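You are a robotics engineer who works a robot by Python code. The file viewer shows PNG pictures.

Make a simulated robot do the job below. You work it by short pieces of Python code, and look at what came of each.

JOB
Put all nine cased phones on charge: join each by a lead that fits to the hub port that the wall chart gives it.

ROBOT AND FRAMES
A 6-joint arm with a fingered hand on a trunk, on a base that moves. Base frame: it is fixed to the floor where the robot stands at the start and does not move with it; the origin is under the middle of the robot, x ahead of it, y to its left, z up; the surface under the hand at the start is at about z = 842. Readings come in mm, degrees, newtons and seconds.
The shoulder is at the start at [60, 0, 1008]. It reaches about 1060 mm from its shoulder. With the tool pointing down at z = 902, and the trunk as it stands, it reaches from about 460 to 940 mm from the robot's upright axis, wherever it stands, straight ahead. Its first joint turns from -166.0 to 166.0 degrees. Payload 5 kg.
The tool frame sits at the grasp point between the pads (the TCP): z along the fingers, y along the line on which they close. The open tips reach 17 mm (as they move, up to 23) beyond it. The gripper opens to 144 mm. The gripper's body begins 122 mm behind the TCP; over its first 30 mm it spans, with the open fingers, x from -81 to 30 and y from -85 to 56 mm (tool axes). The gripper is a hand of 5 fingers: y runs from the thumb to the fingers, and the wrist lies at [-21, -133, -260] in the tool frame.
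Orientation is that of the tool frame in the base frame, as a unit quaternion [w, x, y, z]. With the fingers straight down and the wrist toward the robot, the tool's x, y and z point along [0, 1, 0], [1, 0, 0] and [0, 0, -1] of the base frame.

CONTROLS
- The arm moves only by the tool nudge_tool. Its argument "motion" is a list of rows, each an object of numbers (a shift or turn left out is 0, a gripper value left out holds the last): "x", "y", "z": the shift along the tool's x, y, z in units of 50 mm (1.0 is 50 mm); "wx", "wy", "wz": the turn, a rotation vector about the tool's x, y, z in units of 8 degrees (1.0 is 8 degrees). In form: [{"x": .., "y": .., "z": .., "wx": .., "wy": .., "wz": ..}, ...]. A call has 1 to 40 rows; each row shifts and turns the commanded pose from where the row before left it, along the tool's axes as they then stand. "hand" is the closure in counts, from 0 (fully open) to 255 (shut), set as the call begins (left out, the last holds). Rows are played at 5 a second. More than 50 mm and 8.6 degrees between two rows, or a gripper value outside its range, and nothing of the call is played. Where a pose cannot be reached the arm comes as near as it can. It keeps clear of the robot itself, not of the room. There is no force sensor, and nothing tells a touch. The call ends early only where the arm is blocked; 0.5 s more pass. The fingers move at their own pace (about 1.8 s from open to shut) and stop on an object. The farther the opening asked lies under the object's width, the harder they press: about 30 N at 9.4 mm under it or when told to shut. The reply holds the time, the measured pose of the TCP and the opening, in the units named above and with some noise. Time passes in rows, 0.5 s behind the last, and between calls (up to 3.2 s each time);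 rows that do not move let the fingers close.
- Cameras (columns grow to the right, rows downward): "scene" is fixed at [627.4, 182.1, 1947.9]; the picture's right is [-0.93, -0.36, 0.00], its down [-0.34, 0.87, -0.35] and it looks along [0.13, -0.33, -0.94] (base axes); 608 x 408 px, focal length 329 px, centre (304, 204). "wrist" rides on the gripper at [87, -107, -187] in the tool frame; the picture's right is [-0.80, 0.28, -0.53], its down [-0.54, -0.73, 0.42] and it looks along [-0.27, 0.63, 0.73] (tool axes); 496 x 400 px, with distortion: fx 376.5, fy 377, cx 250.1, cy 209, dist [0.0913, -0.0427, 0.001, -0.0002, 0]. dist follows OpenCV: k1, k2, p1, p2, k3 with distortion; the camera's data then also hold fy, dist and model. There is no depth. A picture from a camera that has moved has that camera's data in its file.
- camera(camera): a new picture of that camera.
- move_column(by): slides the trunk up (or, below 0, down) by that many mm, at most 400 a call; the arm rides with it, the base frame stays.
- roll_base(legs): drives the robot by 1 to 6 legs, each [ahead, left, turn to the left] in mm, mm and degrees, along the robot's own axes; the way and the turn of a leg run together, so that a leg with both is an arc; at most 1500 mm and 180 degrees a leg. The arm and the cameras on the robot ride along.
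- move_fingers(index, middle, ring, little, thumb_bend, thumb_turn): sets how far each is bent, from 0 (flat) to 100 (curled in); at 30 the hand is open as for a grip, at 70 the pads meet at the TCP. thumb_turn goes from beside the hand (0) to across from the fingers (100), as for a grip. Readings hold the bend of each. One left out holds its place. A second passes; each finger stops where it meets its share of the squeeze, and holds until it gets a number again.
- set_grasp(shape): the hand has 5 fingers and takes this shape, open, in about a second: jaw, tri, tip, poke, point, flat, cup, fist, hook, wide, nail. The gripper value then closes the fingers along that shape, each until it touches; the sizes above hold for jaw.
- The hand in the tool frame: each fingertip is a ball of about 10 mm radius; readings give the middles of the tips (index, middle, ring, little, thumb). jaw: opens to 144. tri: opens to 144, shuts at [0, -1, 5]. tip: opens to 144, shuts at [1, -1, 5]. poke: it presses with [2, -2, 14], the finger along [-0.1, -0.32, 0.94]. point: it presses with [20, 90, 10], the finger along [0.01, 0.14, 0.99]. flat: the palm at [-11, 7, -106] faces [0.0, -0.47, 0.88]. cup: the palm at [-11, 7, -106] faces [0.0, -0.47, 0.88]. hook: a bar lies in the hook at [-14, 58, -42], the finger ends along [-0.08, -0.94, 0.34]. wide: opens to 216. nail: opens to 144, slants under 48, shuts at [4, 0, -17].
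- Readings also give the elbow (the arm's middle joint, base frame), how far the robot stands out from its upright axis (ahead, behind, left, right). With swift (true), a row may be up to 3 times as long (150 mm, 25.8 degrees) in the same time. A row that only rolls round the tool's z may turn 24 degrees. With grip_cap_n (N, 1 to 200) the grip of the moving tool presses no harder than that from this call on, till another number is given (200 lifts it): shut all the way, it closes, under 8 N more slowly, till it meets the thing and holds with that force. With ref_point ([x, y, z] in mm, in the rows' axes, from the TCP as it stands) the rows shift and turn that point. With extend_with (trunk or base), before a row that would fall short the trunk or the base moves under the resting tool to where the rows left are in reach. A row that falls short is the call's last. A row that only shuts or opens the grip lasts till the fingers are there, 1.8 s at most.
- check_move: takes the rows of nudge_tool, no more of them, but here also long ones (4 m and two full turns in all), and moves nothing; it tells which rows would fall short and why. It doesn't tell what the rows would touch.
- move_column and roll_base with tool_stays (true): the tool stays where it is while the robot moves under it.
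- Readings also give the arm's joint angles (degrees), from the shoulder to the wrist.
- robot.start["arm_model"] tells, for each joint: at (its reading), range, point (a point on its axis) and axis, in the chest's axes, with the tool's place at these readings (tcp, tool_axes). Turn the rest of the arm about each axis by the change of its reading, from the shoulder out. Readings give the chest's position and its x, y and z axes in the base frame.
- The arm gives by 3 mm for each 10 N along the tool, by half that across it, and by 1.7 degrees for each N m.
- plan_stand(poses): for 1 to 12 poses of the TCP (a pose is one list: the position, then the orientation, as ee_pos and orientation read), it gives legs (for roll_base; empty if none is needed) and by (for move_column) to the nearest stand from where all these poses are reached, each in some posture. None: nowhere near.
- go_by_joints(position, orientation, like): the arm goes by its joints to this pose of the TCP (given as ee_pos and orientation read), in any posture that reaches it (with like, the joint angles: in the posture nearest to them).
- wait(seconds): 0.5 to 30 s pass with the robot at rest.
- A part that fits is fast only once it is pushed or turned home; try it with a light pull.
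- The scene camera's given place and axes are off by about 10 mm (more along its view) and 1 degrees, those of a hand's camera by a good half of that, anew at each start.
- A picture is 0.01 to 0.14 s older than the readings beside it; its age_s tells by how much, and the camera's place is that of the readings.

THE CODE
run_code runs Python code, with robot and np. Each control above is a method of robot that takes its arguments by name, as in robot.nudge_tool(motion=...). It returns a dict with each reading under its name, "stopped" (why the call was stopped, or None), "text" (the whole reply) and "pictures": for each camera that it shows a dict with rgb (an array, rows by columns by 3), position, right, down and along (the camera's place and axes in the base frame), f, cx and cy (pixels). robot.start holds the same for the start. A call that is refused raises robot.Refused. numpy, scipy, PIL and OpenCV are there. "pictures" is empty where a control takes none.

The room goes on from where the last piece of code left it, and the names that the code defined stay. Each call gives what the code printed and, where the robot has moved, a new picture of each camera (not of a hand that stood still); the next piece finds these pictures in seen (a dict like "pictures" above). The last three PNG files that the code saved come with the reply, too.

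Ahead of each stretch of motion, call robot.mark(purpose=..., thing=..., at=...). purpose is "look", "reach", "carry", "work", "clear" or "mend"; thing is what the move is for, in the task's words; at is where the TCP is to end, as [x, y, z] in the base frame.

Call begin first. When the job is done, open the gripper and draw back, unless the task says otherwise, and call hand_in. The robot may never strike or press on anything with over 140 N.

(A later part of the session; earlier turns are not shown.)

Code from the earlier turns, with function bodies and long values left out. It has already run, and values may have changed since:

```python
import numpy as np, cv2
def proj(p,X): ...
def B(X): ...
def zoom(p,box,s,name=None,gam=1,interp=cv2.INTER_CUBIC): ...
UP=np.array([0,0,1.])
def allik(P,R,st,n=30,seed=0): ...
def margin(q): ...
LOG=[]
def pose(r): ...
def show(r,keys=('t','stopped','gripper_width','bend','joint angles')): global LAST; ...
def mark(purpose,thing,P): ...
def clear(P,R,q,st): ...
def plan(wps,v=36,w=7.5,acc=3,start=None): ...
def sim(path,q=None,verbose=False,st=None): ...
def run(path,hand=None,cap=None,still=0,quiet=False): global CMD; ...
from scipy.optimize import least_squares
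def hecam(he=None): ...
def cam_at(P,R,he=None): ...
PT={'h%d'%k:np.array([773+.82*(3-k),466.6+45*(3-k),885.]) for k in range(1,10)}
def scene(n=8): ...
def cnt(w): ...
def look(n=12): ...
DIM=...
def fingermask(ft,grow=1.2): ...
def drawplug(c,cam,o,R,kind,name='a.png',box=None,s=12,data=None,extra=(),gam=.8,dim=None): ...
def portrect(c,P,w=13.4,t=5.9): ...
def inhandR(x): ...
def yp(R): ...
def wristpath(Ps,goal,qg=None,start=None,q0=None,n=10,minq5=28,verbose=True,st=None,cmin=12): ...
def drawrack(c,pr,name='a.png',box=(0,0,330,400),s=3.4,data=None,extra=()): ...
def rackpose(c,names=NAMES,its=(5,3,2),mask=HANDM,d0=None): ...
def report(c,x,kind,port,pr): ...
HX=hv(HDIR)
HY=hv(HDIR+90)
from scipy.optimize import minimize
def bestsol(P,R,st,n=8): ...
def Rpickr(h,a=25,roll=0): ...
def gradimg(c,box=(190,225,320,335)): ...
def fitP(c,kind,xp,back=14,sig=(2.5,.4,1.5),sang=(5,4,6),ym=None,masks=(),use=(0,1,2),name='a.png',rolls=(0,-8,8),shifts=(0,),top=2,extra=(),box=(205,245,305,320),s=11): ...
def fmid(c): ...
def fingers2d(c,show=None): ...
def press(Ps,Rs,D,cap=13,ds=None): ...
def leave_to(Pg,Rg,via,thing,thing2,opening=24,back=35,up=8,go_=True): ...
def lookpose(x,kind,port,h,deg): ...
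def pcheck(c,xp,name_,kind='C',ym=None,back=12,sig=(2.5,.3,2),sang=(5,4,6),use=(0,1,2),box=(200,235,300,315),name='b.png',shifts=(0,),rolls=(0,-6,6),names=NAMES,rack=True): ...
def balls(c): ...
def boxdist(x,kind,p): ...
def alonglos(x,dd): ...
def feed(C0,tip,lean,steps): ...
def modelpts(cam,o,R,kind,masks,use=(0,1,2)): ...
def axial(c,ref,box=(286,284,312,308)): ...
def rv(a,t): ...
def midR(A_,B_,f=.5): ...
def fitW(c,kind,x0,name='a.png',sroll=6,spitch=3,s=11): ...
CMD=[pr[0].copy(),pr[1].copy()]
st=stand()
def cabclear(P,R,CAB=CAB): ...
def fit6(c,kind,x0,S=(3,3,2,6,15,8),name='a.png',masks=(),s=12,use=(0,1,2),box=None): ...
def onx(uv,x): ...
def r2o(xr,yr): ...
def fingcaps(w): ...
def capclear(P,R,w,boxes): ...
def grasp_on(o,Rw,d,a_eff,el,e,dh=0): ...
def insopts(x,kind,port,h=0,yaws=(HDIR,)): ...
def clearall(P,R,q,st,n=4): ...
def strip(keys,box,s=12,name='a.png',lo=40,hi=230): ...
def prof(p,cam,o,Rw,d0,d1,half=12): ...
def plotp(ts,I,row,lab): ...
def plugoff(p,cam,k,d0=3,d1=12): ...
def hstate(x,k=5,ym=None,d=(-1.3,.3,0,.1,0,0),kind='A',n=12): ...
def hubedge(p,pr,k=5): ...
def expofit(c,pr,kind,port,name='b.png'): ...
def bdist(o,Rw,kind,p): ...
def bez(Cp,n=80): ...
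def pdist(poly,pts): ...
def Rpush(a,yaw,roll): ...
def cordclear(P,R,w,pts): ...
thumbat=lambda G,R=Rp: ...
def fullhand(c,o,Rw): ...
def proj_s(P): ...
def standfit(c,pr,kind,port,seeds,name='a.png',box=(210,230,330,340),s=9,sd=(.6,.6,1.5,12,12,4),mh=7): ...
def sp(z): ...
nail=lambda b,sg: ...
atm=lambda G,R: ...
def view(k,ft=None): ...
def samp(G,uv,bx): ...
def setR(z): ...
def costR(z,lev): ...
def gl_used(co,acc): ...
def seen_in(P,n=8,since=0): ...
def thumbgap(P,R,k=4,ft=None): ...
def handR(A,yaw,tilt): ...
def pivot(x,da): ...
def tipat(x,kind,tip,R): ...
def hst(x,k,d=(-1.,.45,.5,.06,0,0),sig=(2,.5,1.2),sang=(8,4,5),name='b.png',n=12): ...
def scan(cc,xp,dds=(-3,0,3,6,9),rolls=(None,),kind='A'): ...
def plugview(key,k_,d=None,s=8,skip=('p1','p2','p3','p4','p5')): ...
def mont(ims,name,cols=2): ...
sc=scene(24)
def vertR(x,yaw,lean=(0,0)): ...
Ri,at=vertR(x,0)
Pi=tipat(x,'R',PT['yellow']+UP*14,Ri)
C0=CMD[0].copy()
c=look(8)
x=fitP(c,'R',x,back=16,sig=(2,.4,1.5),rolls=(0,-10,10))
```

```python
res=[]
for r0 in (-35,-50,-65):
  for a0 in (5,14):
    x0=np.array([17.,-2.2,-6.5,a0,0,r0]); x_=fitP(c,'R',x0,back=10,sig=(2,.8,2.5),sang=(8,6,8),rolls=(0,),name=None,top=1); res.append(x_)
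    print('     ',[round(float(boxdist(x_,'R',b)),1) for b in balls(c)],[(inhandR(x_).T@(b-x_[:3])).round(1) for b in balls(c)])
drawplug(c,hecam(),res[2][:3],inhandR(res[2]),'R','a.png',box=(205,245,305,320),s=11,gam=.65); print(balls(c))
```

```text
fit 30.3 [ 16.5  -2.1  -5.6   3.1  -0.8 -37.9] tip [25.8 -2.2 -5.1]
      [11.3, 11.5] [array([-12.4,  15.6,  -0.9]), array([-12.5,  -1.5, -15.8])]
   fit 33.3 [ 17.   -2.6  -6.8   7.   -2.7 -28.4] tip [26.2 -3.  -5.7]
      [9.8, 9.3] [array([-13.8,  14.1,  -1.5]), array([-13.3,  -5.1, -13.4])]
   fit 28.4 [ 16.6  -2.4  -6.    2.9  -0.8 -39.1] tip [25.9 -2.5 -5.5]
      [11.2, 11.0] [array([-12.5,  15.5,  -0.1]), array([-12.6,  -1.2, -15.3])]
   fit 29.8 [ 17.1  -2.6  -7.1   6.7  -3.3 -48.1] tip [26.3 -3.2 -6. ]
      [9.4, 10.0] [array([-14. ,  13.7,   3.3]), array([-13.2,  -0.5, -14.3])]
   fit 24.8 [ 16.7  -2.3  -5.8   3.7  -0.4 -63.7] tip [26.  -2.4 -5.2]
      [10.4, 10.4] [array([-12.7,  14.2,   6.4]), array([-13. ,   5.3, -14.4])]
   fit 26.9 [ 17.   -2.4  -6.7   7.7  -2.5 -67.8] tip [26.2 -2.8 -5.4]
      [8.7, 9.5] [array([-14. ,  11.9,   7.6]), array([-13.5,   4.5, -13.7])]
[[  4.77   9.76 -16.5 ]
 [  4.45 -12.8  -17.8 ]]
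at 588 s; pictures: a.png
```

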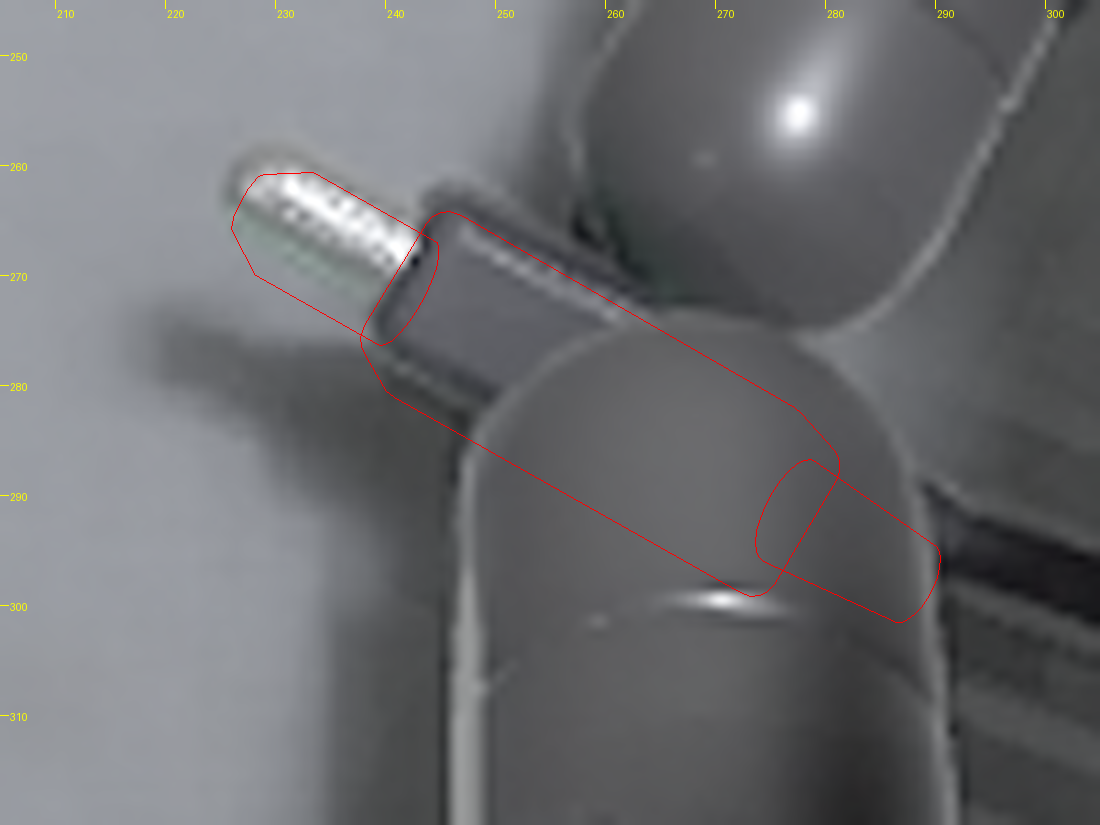

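```python
mark('mend','round plug of the black lead (rolled in the pinch)',C0)
run([(C0+[5,-1,16],CMD[1]),(C0+[4,-1,8],CMD[1]),(C0+[4,-1,3.5],CMD[1])])
c=look(8); zoom(c,(190,220,320,330),8,'b.png',gam=.7)
```

```text
TCP [550.6 573.3 836.4] t=589.2 stopped=None gripper_width=3.0 bend=[75.0, 100.0, 100.0, 100.0, 54.0, 100.0] joint angles=[32.4, 37.4, 0.0, 111.9, -106.9, -63.0, 86.8]
   meas-cmd [-0.8  0.8  0.4] [ 0.05  0.42 -0.07]
W272 pose-cmd [-0.8  0.4  1.2] [ 0.02  0.39 -0.11] fk-cmd [1.  0.9 2.2]
at 589 s; pictures: scene, wrist, b.png
```

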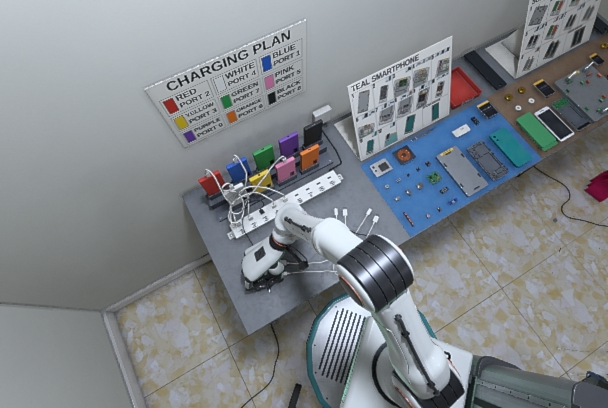

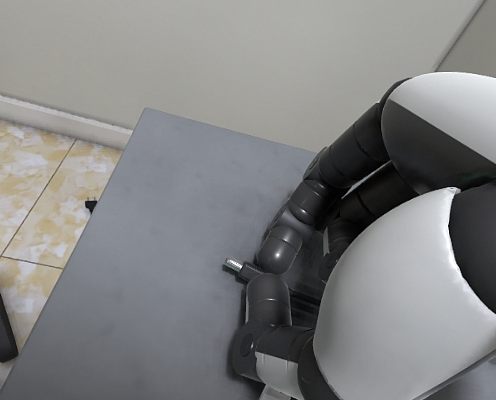

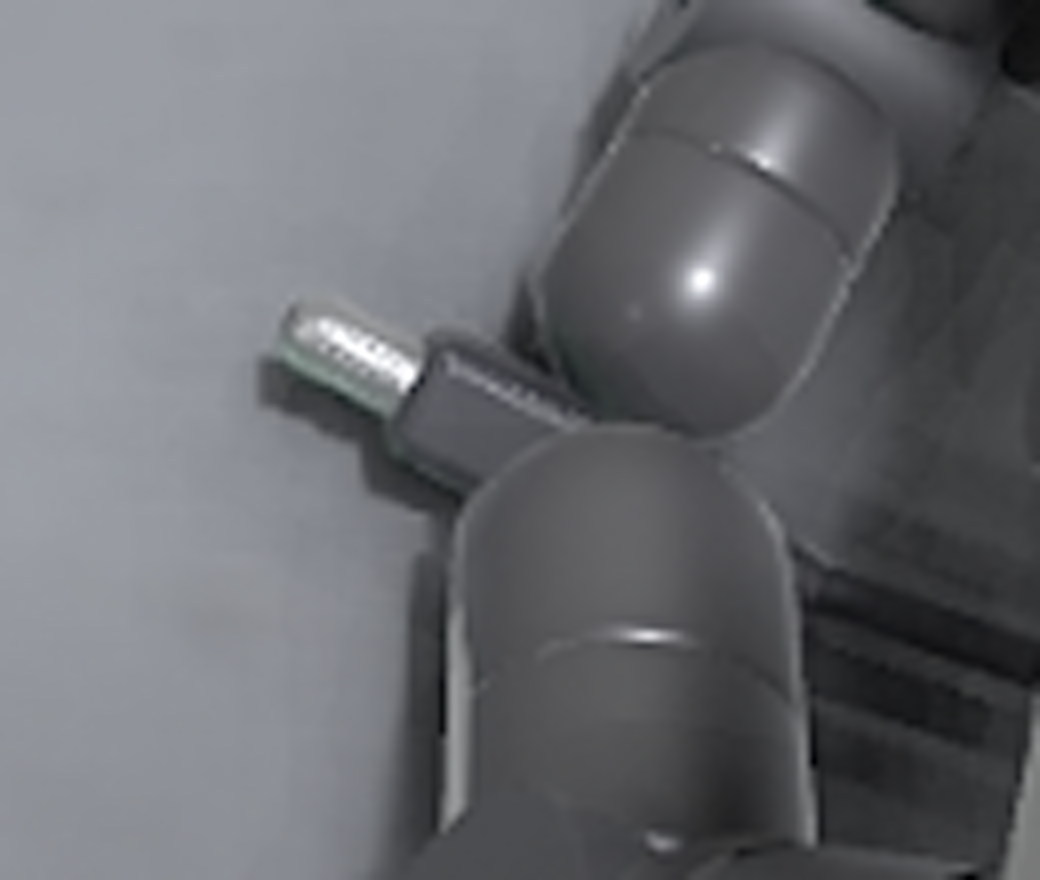

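```python
run([(CMD[0],CMD[1]),(C0+[4,0,.6],CMD[1])],hand=cnt(18))
c=look(12); zoom(c,(190,220,320,330),8,'b.png',gam=.7); print((c['pr'][0]+balls(c)@c['pr'][1].T).round(1))
xw,(o,Rw)=fitW(c,'R',[537,574,169,-25,0],s=10,sroll=15)
```

```text
TCP [551.3 574.3 834.6] t=590.9 stopped=None gripper_width=18.7 bend=[73.0, 94.0, 95.0, 96.0, 50.0, 100.0] joint angles=[32.2, 37.7, 0.0, 111.8, -107.0, -62.4, 86.7]
   meas-cmd [-0.1  0.8  1.5] [-0.19  0.38 -0.19]
W273 pose-cmd [0.1 0.2 2. ] [-0.23  0.4  -0.18] fk-cmd [1.7 0.6 2. ]
[[556.5 591.3 852.4]
 [550.4 554.1 852.4]]
   bench fit 48.9 [535.9 574.1 170.2  -9.9  -0.6]
at 591 s; pictures: scene, wrist, b.png, a.png
```

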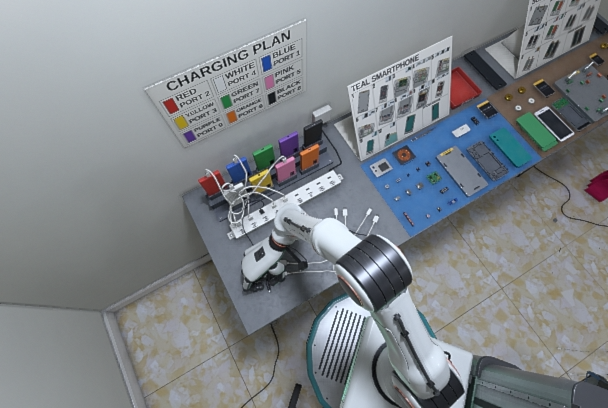

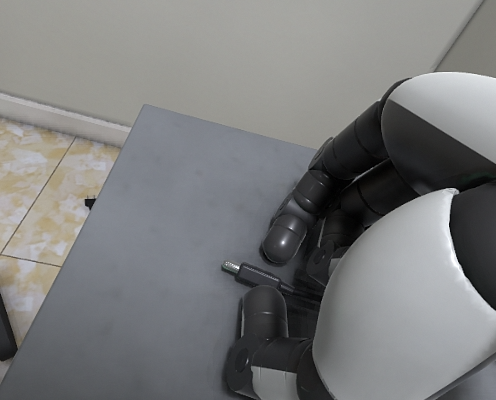

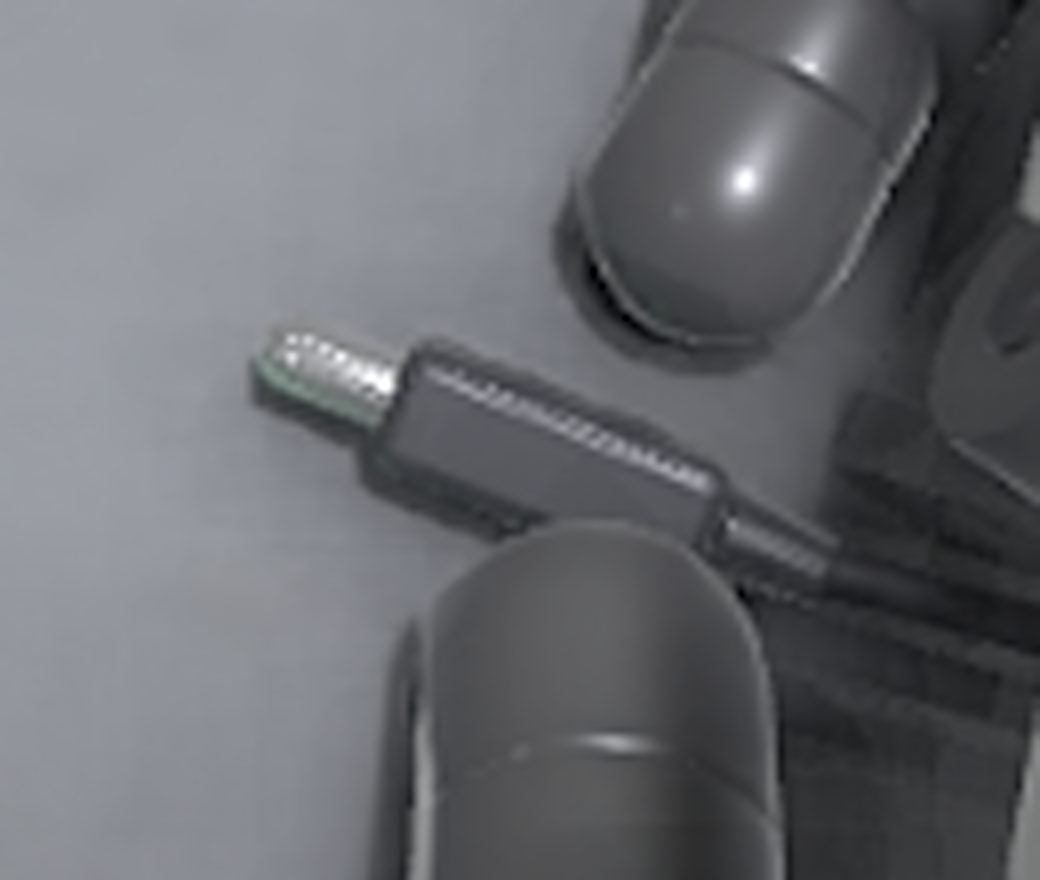

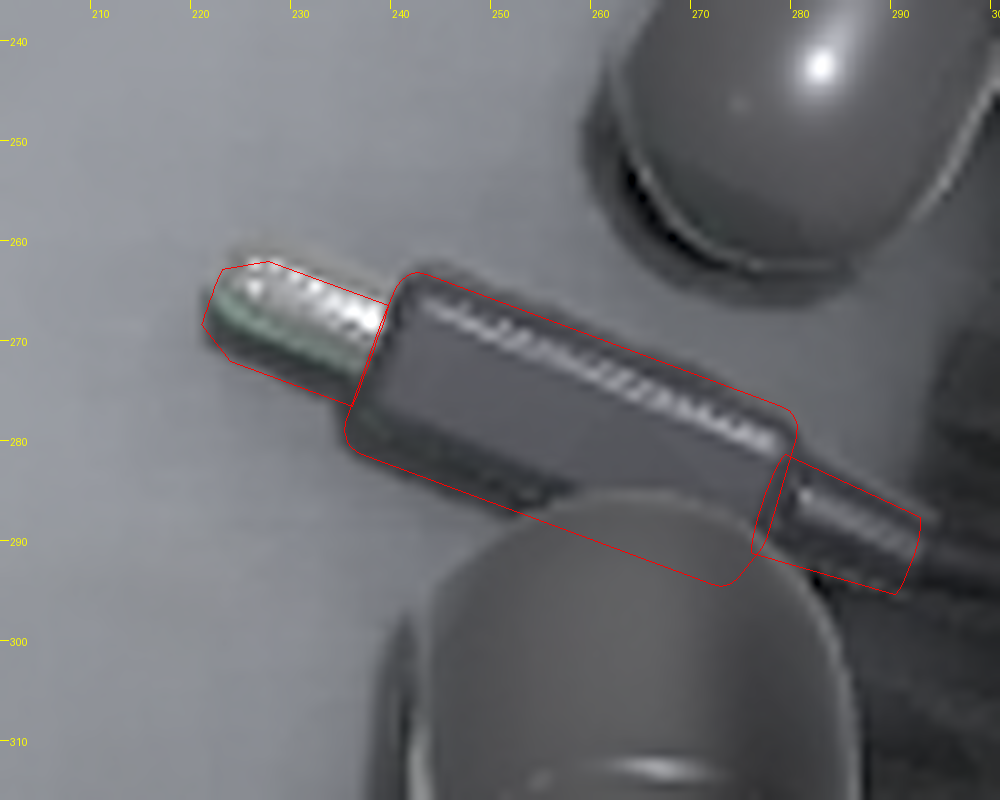

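```python
pw=99
for i,l in enumerate(LOG):
    if 'gripper_width' not in l: continue
    P_,R_=pose(l); w=l['gripper_width']
    if 'fingertips' in l and P_[2]<850 and w<pw-4 and w<17:
        ft=np.array(l['fingertips'])[[0,4]]; b=P_+ft@R_.T
        nx=[(round(LOG[j]['t']-l['t'],1),LOG[j]['gripper_width'],int(pose(LOG[j])[0][2]-P_[2])) for j in range(i+1,min(i+5,len(LOG)))]
        print(i,round(l['t']),P_[:2].round(0),'a %.0f'%np.degrees(np.arcsin(R_[2,0])),'w',w,'z',b[:,2].round(1),nx)
    pw=w
```

```text
15 39 [494. 665.] a 30 w 10.0 z [853.6 856.6] [(1.3, 8.1, 20), (2.6, 8.0, 48), (5.7, 7.5, 119), (8.4, 7.5, 68)]
48 114 [508. 608.] a 30 w 6.5 z [853.3 855.5] [(1.3, 3.5, 22), (4.8, 2.8, 32), (7.0, 3.0, 25), (9.5, 2.6, 37)]
62 152 [534. 632.] a 24 w 5.7 z [849.6 851.1] [(1.2, 5.4, 16), (2.4, 4.1, 32), (6.9, 2.9, 184), (11.2, 2.0, 236)]
98 210 [553. 552.] a 3 w 10.1 z [855.9 859.5] [(2.4, 7.8, 2), (3.1, 8.1, 0), (4.6, 25.2, 0), (5.8, 25.3, -4)]
104 217 [563. 614.] a 25 w 12.4 z [849.5 851.9] [(1.4, 11.0, 25), (5.0, 8.8, 79), (6.3, 8.0, 61), (6.8, 7.8, 60)]
128 251 [596. 402.] a 25 w 8.7 z [851.5 856.1] [(0.6, 9.1, 0), (1.8, 8.1, 23), (3.5, 10.4, -1), (7.6, 7.7, 60)]
144 277 [619. 377.] a 25 w 16.7 z [852.7 854.1] [(1.1, 9.7, 0), (2.4, 6.0, 26), (4.3, 5.0, 111), (7.0, 4.2, 183)]
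145 278 [619. 377.] a 25 w 9.7 z [851.3 853. ] [(1.3, 6.0, 25), (3.2, 5.0, 111), (5.9, 4.2, 183), (7.4, 3.8, 177)]
175 318 [601. 520.] a 28 w 16.1 z [851.1 852.4] [(1.1, 5.1, 0), (6.9, 2.1, 222), (8.7, 2.2, 215), (10.2, 2.3, 212)]
176 319 [600. 519.] a 27 w 5.1 z [850.  852.6] [(5.8, 2.1, 223), (7.6, 2.2, 215), (9.1, 2.3, 213), (10.1, 1.9, 211)]
195 354 [705. 423.] a 4 w 5.8 z [852.4 865.5] [(2.9, 2.1, 5), (3.7, 1.2, -3), (5.1, 25.5, -4), (6.2, 25.6, -6)]
200 361 [623. 552.] a 25 w 12.5 z [852.4 853.3] [(1.3, 28.1, 0), (2.7, 25.3, 17), (4.1, 26.0, 0), (5.2, 13.1, -2)]
204 366 [629. 549.] a 25 w 13.1 z [850.7 851.9] [(4.4, 8.4, 67), (5.9, 7.4, 61), (7.5, 7.4, 58), (8.6, 7.6, 57)]
232 410 [674. 442.] a 12 w 7.0 z [851.  857.4] [(1.5, 4.9, 76), (4.7, 4.4, 185), (5.7, 3.9, 180), (6.5, 4.5, 177)]
262 454 [489. 462.] a 25 w 10.2 z [850.9 853.4] [(1.2, 9.5, 30), (5.0, 8.6, 313), (9.0, 8.3, 449), (28.0, 7.2, 69)]
274 493 [620. 546.] a 25 w 15.9 z [850.6 852.6] [(3.9, 9.2, 64), (5.4, 8.7, 57), (6.9, 9.2, 54), (8.1, 10.0, 53)]
288 520 [631. 441.] a 23 w 12.9 z [850.8 852.3] [(2.4, 5.2, 1), (4.1, 24.6, 1), (5.8, 24.6, 7), (7.9, 24.6, 12)]
289 522 [615. 391.] a 21 w 5.2 z [851.9 853.8] [(1.7, 24.6, 0), (3.4, 24.6, 6), (5.5, 24.6, 11), (6.5, 24.9, 0)]
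294 529 [639. 391.] a 29 w 14.5 z [850.8 852.3] [(5.0, 9.7, 65), (7.1, 5.2, 65), (13.5, 4.1, 12), (14.8, 6.7, 4)]
301 549 [624. 438.] a 22 w 9.9 z [851.4 852.2] [(3.9, 8.3, 70), (5.1, 8.4, 62), (6.6, 8.6, 59), (7.7, 8.7, 58)]
325 587 [547. 574.] a 20 w 4.8 z [850.  851.6] [(1.2, 1.9, 24), (2.3, 3.0, 3), (4.0, 18.7, 1)]
at 591 s; pictures: none, as the robot has not moved
```

```python
C1=CMD[0]+[-2.2,-.6,-1.0]
mark('reach','round plug of the black lead (yellow phone)',C1)
run([(C1+UP*.8,CMD[1]),(C1,CMD[1]),(C1,CMD[1])])
run([(C1,CMD[1])],hand=255,cap=12,still=3)
c0=look(8); zoom(c0,(190,220,320,330),8,'b.png',gam=.7)
mark('carry','round plug of the black lead to the yellow phone',tipat(x,'R',PT['yellow']-UP*9,Ri))
run([(C1+[0,0,4],CMD[1]),(C1+[1,0,12],CMD[1]),(C1+[4,-1,20],CMD[1]),(C1+[6,-1,24],CMD[1])])
c=look(12); zoom(c,(190,220,320,330),8,'c.png',gam=.7); print(balls(c0),balls(c))
```

```text
TCP [548.8 573.7 835. ] t=591.6 stopped=None gripper_width=18.4 bend=[73.0, 93.0, 95.0, 96.0, 50.0, 100.0] joint angles=[32.2, 37.5, 0.0, 112.2, -107.1, -62.2, 86.5]
   meas-cmd [-0.4  0.8  2.9] [-0.41  0.33 -0.15]
TCP [549.2 573.4 833.1] t=593.1 stopped=None gripper_width=7.0 bend=[74.0, 96.0, 98.0, 99.0, 53.0, 100.0] joint angles=[32.4, 37.7, 0.0, 112.1, -106.8, -62.5, 86.2]
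   meas-cmd [0.  0.5 1. ] [-0.06  0.39 -0.06]
W274 pose-cmd [0.2 0.3 1.3] [-0.06  0.35 -0.09] fk-cmd [ 2.  -0.1  2.3]
TCP [555.9 571.1 857.6] t=594.4 stopped=None gripper_width=3.8 bend=[75.0, 100.0, 100.0, 100.0, 54.0, 100.0] joint angles=[32.6, 35.2, 0.0, 111.7, -108.0, -64.7, 89.7]
   meas-cmd [ 0.7 -0.9  1.5] [-0.06  0.39 -0.06]
W275 pose-cmd [-0.  -1.2  1.8] [-0.    0.38 -0.03] fk-cmd [ 1.  -0.2  1.5]
[[  4.88  10.94 -16.3 ]
 [  4.2  -14.45 -19.  ]] [[  3.91  11.27 -16.5 ]
 [  4.85 -13.92 -19.3 ]]
at 595 s; pictures: scene, wrist, b.png, c.png
```

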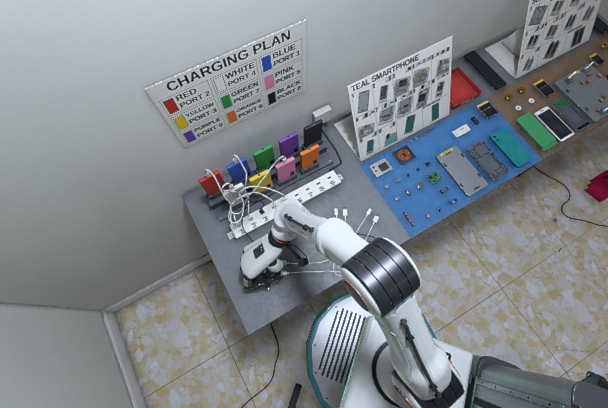

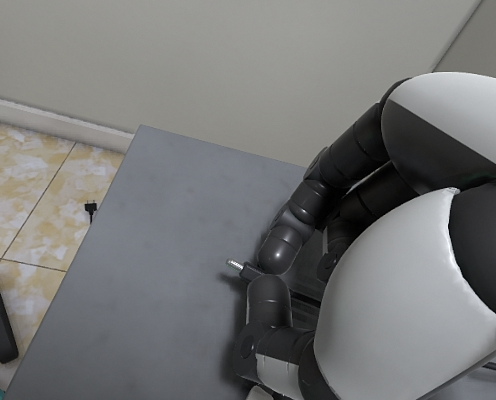

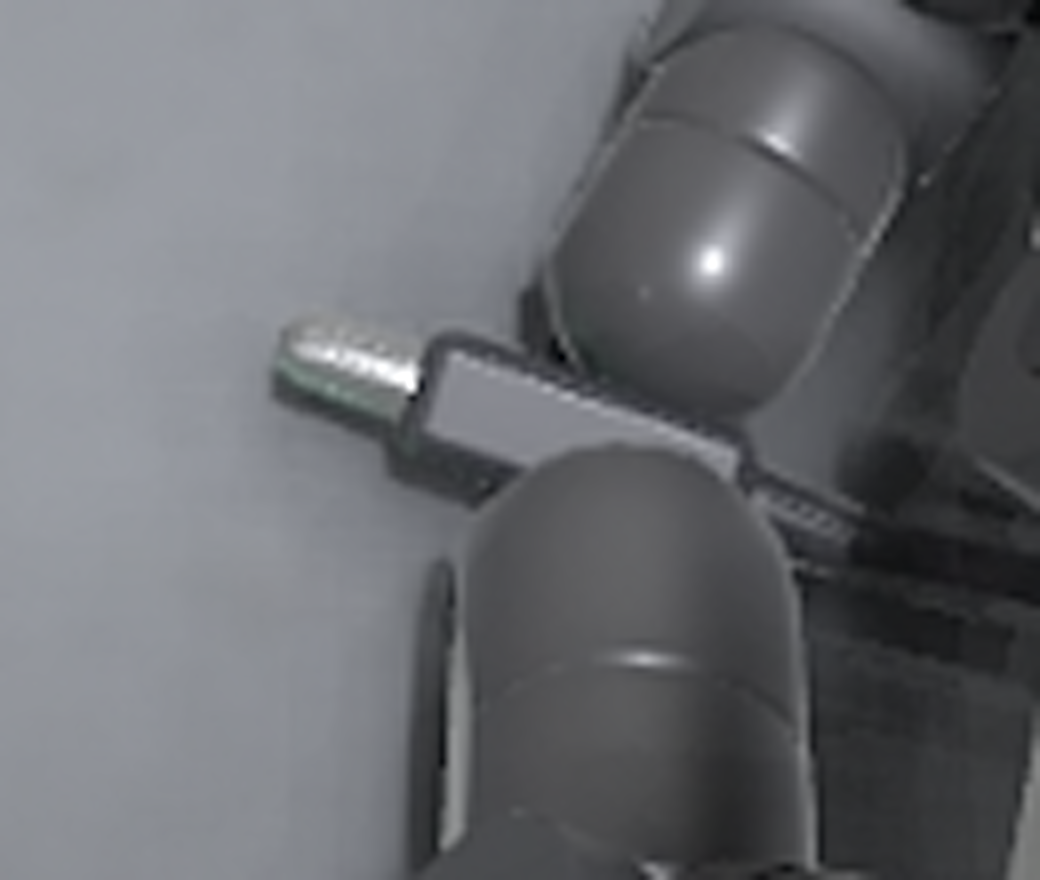

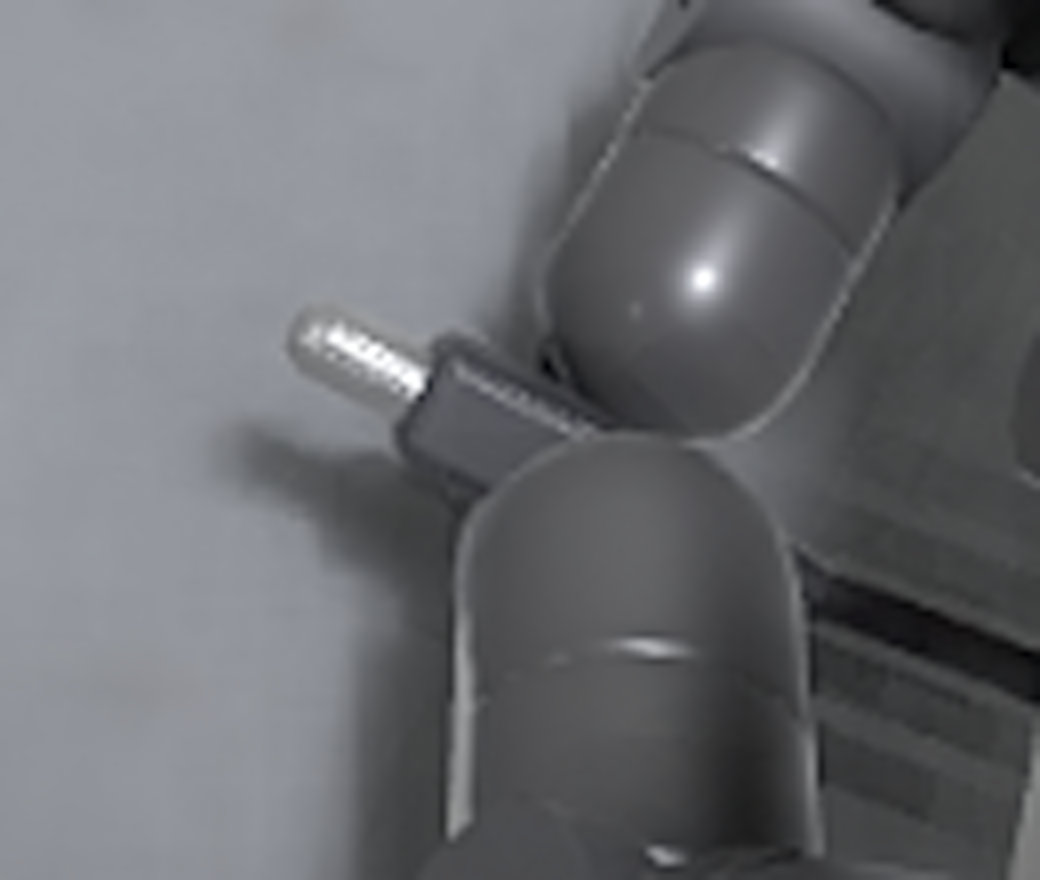

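```python
def fitG(c,kind,x0,bd=7.8,sb=.7,S=(2,1.5,2.5,10,6,10),masks=(),name='a.png',extra=(),box=(205,245,305,320),s=11,seeds=((0,0,0,0,0,0),),use=(0,1,2),bl=None):
    "plug in the hand, both pads kept in touch with its body"
    t=hecam(); x0=np.array(x0,float); S=np.array(S,float); GI,bx=gradimg(c); mk=fingermask(c['ft'],.8)+list(masks); bl=balls(c) if bl is None else bl
    def cost(z,M,lev):
        x=x0+z*S; g=samp(GI[lev],proj(t,M[0]@inhandR(x).T+x[:3]),bx); gn=np.linalg.norm(g[:,:3]*M[1][:,:1]+g[:,3:]*M[1][:,1:],axis=1)/1.73
        return -(M[2]*gn/(gn+(8,18)[lev])).sum()*.6+.5*(z**2).sum()+.5*sum(((boxdist(x,kind,b)-bd)/sb)**2 for b in bl)
    res=[]
    for d0 in seeds:
        z=np.array(d0,float)/S
        for lev in (0,0,1):
            x=x0+z*S; M=modelpts(t,x[:3],inhandR(x),kind,mk,use); st_=np.array([.6,.4,.6,2,1.5,3])/S*(1,.4)[lev]
            r_=minimize(cost,z,args=(M,lev),method='Nelder-Mead',options=dict(xatol=.02,fatol=.01,maxfev=450,initial_simplex=np.r_[[z],z+np.diag(st_)])); z=r_.x
        res.append((r_.fun,x0+z*S))
    res.sort(key=lambda b:b[0])
    for f,x in res[:4]: print('   gfit',round(-f,1),x.round(1),'tip',(x[:3]+inhandR(x)[:,0]*DIM[kind]['Ls']).round(1),[round(float(boxdist(x,kind,b)),1) for b in bl])
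    x=res[0][1]
    if name: drawplug(c,t,x[:3],inhandR(x),kind,name,box=box,s=s,gam=.65,extra=list(extra))
    return x
bl=balls(c); print(bl,np.round(LAST['fingertips'],1)[[0,4]])
bl=np.array([[4.6,10.2,-16.5],[4.3,-13.6,-18.6]])
x=fitG(c,'R',[18,-2.5,-8.5,6,-1,-42],bl=bl,seeds=[(0,0,0,0,0,0),(0,0,0,-6,0,0),(0,1,1,8,4,0),(.5,-1,-1.5,0,-3,0),(0,1,1.5,0,0,0),(0,0,0,0,0,-10)])
```

```text
[[  3.91  11.27 -16.5 ]
 [  4.85 -13.92 -19.3 ]] [[  4.1  11.1 -16.5]
 [  4.  -13.5 -19.3]]
   gfit 27.8 [ 18.   -3.6 -10.    6.5  -3.9 -41.4] tip [27.2 -4.3 -9. ] [8.8, 8.2]
   gfit 27.8 [ 17.9  -3.4  -9.7   7.5  -3.3 -41.4] tip [27.1 -4.  -8.5] [8.8, 8.3]
   gfit 27.7 [ 17.9  -3.4  -9.7   7.5  -3.2 -41.1] tip [27.1 -4.  -8.5] [8.8, 8.3]
   gfit 27.6 [ 17.9  -3.4  -9.5   7.8  -3.1 -41.4] tip [27.1 -3.9 -8.3] [8.8, 8.3]
at 595 s; pictures: a.png
```

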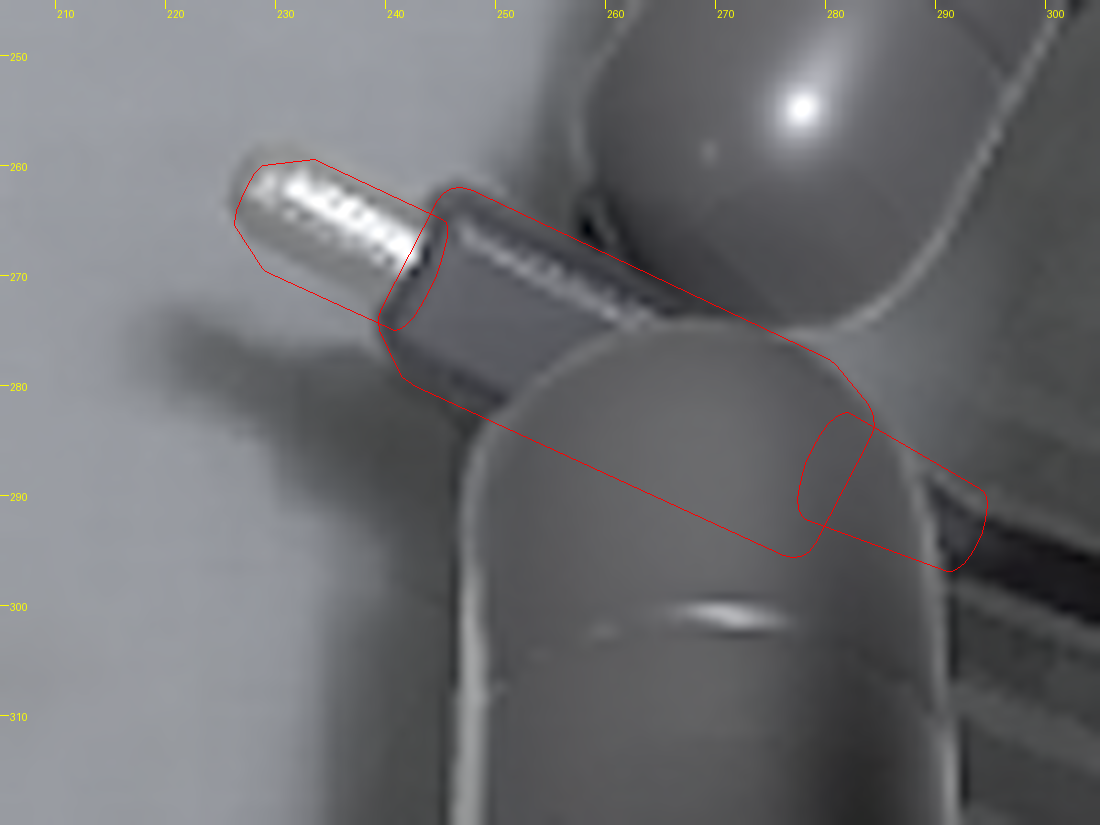

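```python
for yw in (-5,0,5,10):
    Ri,at=vertR(x,yw); Pi=tipat(x,'R',PT['yellow']+UP*14,Ri)
    print(yw,at.round(1),Pi.round(1),[(q.round(0).tolist(),round(margin(q)),clear(Pi-UP*20,Ri,q,st)) for q in allik(Pi,Ri,st,30) if q[5]<0])
for i in (62,63,64,65,66,67,68,144,146,147,148,149,176,177,178,232,233,234,235):
    P_,R_=pose(LOG[i]); print(i,P_.round(0),yp(R_).round(0),np.round(LOG[i]['joint angles']))
```

```text
-5 [6.5 3.9] [ 861.1  425.  1032.9] [([45.0, 33.0, 0.0, 120.0, -20.0, -79.0, -43.0], 27, (8.368946933180325, 'knuckle', 'front'))]
0 [6.5 3.9] [ 861.   426.1 1032.9] [([48.0, 34.0, 0.0, 118.0, -27.0, -81.0, -39.0], 29, (11.558252358683749, 'knuckle', 'front'))]
5 [6.5 3.9] [ 860.7  427.1 1032.9] [([50.0, 36.0, 0.0, 115.0, -34.0, -83.0, -35.0], 32, (15.129542966159299, 'knuckle', 'front'))]
10 [6.5 3.9] [ 860.4  428.1 1032.9] [([52.0, 38.0, 0.0, 111.0, -40.0, -86.0, -30.0], 36, (18.81775082945841, 'knuckle', 'front'))]
62 [534. 632. 833.] [ 31. 114.  -0.] [  20.   58.    0.   73. -118.  -98.  102.]
63 [537. 635. 849.] [ 31. 114.  -0.] [  20.   57.    0.   72. -118. -100.  104.]
64 [541. 636. 866.] [ 31. 114.  -0.] [  20.   56.    0.   71. -117. -102.  106.]
65 [ 699.  568. 1018.] [-16.  37.   2.] [ 21.  13.   0. 129. -15. -30. -41.]
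66 [ 912.  459. 1070.] [-86.  22.   7.] [  13.   62.    0.   49.  118.  -80. -121.]
67 [ 910.  457. 1053.] [-86.  22.   5.] [  14.   63.    0.   49.  120.  -79. -122.]
68 [ 910.  459. 1047.] [-84.  23.   5.] [  14.   61.    0.   52.  118.  -77. -121.]
144 [619. 377. 835.] [ 61. 115.   0.] [  34.   68.    0.   53. -131. -128.   87.]
146 [619. 377. 861.] [ 61. 115.   0.] [  34.   66.    0.   55. -130. -130.   89.]
147 [645. 410. 946.] [52. 80.  6.] [  45.   49.    0.   70. -112. -118.   63.]
148 [ 861.  527. 1018.] [36. 28. -4.] [ 45.  50.   0.  70. -83. -84.  12.]
149 [ 859.  525. 1013.] [37. 18. -4.] [ 46.  52.   0.  74. -73. -88.  -0.]
176 [600. 519. 834.] [ -5. 117.  -0.] [  38.   49.    0.   93. -114.  -81.  102.]
177 [ 911.  556. 1058.] [-89.  31.   4.] [   6.   62.    0.   45.  134.  -89. -118.]
178 [ 911.  552. 1050.] [-85.  27.   5.] [   5.   60.    0.   52.  128.  -86. -116.]
232 [674. 442. 836.] [ 58. 102.  -6.] [  31.   55.    0.   72. -138. -101.   70.]
233 [681. 433. 913.] [53. 83.  1.] [  40.   45.    0.   79. -122. -104.   57.]
234 [ 854.  337. 1021.] [38. 12. -1.] [  64.   54.    0.   74.  -67. -113.    4.]
235 [ 856.  337. 1017.] [38. 11. -1.] [  64.   54.    0.   75.  -68. -112.    2.]
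at 595 s; pictures: none, as the robot has not moved
```

```python
Ri,at=vertR(x,15); Pi=tipat(x,'R',PT['yellow']+UP*14,Ri)
W=wristpath([[615,555,940],[720,505,1035],[822,448,1058]],(Pi+UP*10,Ri)); path=plan(W+[(Pi,Ri)],v=34); ok,q=sim(path); assert ok
run(path)
c=look(16); zoom(c,(150,190,350,370),5,'c.png',gam=.7)
```

```text
wristpath turn 107 (direct 105) clear 66 (15, 0) [[-11, 101, 6], [-9, 80, 14], [-3, 55, 17], [5, 35, 14], [12, 16, 8]]
  sim: rows 18 err 0.0 jump 8 margin 23 q5 59..89 clear 36 ('knuckle', 'front') q [ 53.  39.   0. 107. -45. -89. -26.]
TCP [ 861.   429.7 1030.7] t=598.5 stopped=None gripper_width=3.5 bend=[75.0, 100.0, 100.0, 100.0, 54.0, 100.0] joint angles=[53.2, 39.5, 0.0, 107.3, -44.7, -88.8, -25.7]
   meas-cmd [ 1.   0.6 -2.2] [ 0.07  0.01 -0.25]
W276 pose-cmd [ 1.   0.3 -1.7] [ 0.07  0.04 -0.21] fk-cmd [1.6 0.6 0.1]
at 599 s; pictures: scene, wrist, c.png
```

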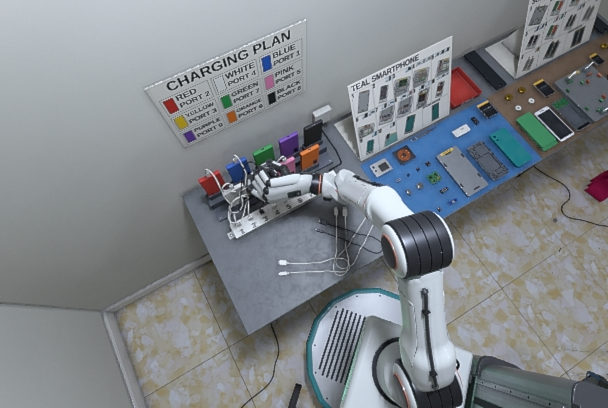

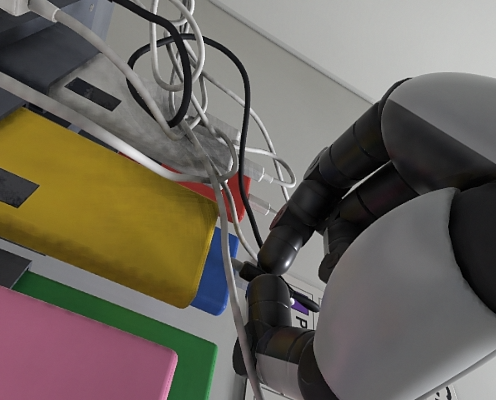

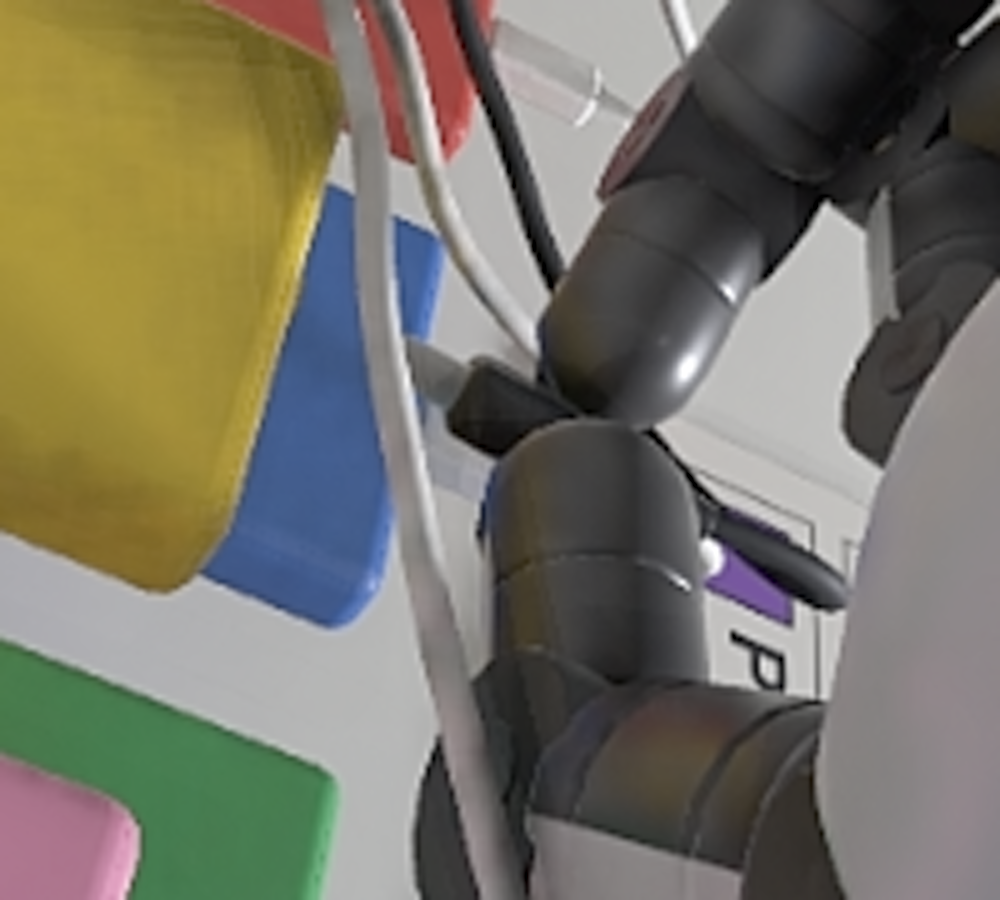

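```python
pr=rackpose(c); cam=cam_at(*pr); drawrack(c,pr,'b.png',s=2.6)
mw=[np.array([[219,190],[229,190],[231,250],[234,275],[240,305],[231,305],[222,265]],float)]
bl=balls(c); print(bl,np.round(LAST['fingertips'],1)[[0,4]])
bl=np.array([[4.6,10.2,-16.5],[4.3,-13.6,-18.6]])
x=fitG(c,'R',x,bl=bl,masks=mw,seeds=[(0,0,0,0,0,0),(0,0,0,-6,0,0),(0,1,1,8,4,0),(0,1,1.5,0,0,0)],extra=[portrect(cam,PT['yellow'],6,6)],box=(195,240,305,325),s=10)
e=report(c,x,'R',PT['yellow'],pr)
```

```text
rack pose [-0.64 -0.94  0.3   0.07  0.03  0.03] +- [0.2  0.14 0.07] [('red', 30, 1.13), ('blue', 29, 0.2), ('green', 59, 0.07), ('white', 91, 1.3), ('yellow', 134, 0.44), ('pink', 72, 0.13)]
[[  4.75   9.55 -16.  ]
 [  4.19 -12.95 -17.7 ]] [[  5.5  10.1 -16. ]
 [  3.3 -13.8 -17.7]]
   gfit 32.9 [ 18.2  -3.1 -10.3   6.3  -2.5 -36.8] tip [27.5 -3.5 -9.3] [8.7, 7.9]
   gfit 32.3 [ 18.2  -3.2 -10.4   6.6  -2.7 -36.7] tip [27.5 -3.6 -9.3] [8.6, 7.8]
   gfit 32.2 [ 18.3  -3.2 -10.3   6.7  -2.5 -37.5] tip [27.5 -3.6 -9.3] [8.6, 7.8]
   gfit 31.7 [ 18.3  -3.3 -10.4   6.   -3.3 -36.2] tip [27.6 -3.8 -9.5] [8.7, 7.9]
tip-port [-0.14  0.11 12.36] lean [-0.6  1.4] twist 51.6 pose-cmd [ 0.4 -0.6 -1.4]
at 599 s; pictures: b.png, a.png
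```

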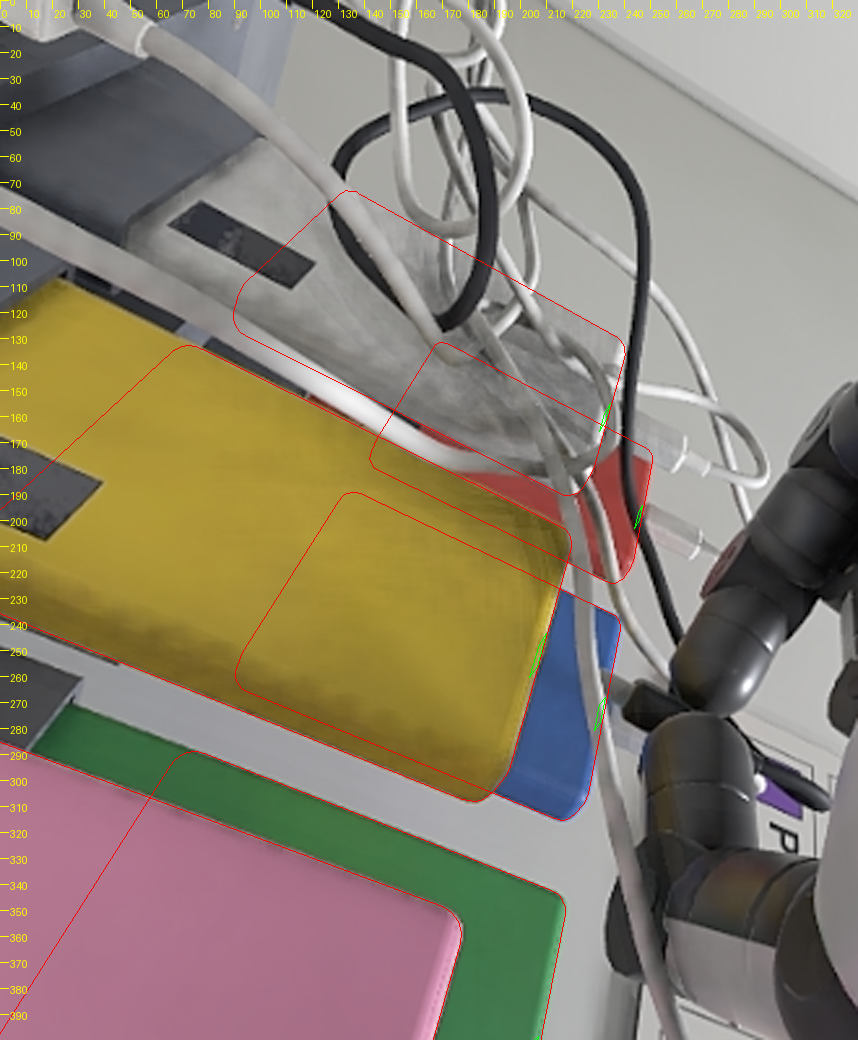

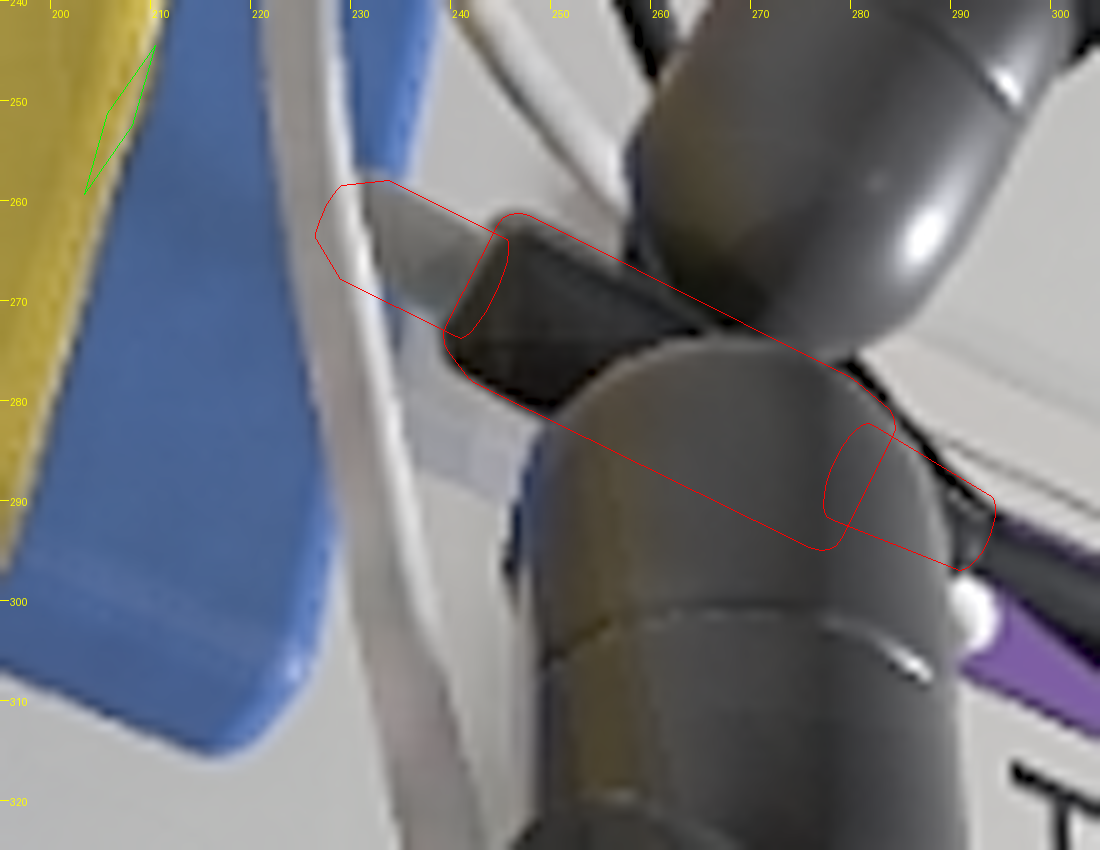

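```python
C0=(CMD[0].copy(),CMD[1].copy())
mark('work','round plug into the yellow phone',C0[0]-UP*21)
run([(C0[0]+[.2,0,-d],C0[1]) for d in (4,8.5,12,14,15.5)])
c=look(16); pr=rackpose(c); cam=cam_at(*pr)
def phmask(cam,port): return [proj(cam,B(np.array([port+HX*a*6+HY*b*9+UP*z for a in(-1,1) for b in(-1,1) for z in(-12,.4)])))]
zoom(c,(180,220,320,340),7,'b.png',gam=.7)
x=fitG(c,'R',x,bl=bl,masks=phmask(cam,PT['yellow']),seeds=[(0,0,0,0,0,0),(0,0,0,-6,0,0),(0,1,1,8,4,0)],extra=[portrect(cam,PT['yellow'],6,6)],box=(195,240,305,325),s=10)
e=report(c,x,'R',PT['yellow'],pr)
```

```text
TCP [ 862.   428.9 1018.2] t=600.0 stopped=None gripper_width=3.5 bend=[75.0, 100.0, 100.0, 100.0, 54.0, 100.0] joint angles=[53.3, 41.4, 0.0, 106.7, -44.3, -89.3, -26.6]
   meas-cmd [ 1.8 -0.2  0.8] [ 0.    0.16 -0.24]
W277 pose-cmd [ 1.8 -0.8  0.3] [ 0.01  0.16 -0.25] fk-cmd [ 1.8 -0.5  0.7]
  rack pose [-0.78 -0.54 -0.41  0.1   0.02  0.07] +- [0.21 0.14 0.11] [('red', 25, 0.63), ('blue', 11, 0.18), ('green', 42, 0.08), ('white', 89, 0.79), ('yellow', 112, 0.55), ('pink', 75, 0.15)]
   gfit 34.2 [ 17.   -3.3 -10.1   9.6  -4.9 -37.1] tip [26.1 -4.1 -8.5] [8.2, 7.9]
   gfit 28.3 [ 21.5  -4.4  -9.5   7.5  -6.9 -30.8] tip [30.7 -5.5 -8.3] [8.7, 8.0]
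   gfit 26.9 [ 19.5  -3.3 -10.    6.2  -3.4 -34.1] tip [28.7 -3.9 -9. ] [8.8, 8.0]
tip-port [ 1.6  -0.97 -0.56] lean [ 3.1 -0.1] twist 51.6 pose-cmd [ 1.  -1.3 -0.1]
at 600 s; pictures: scene, wrist, b.png, a.png
```

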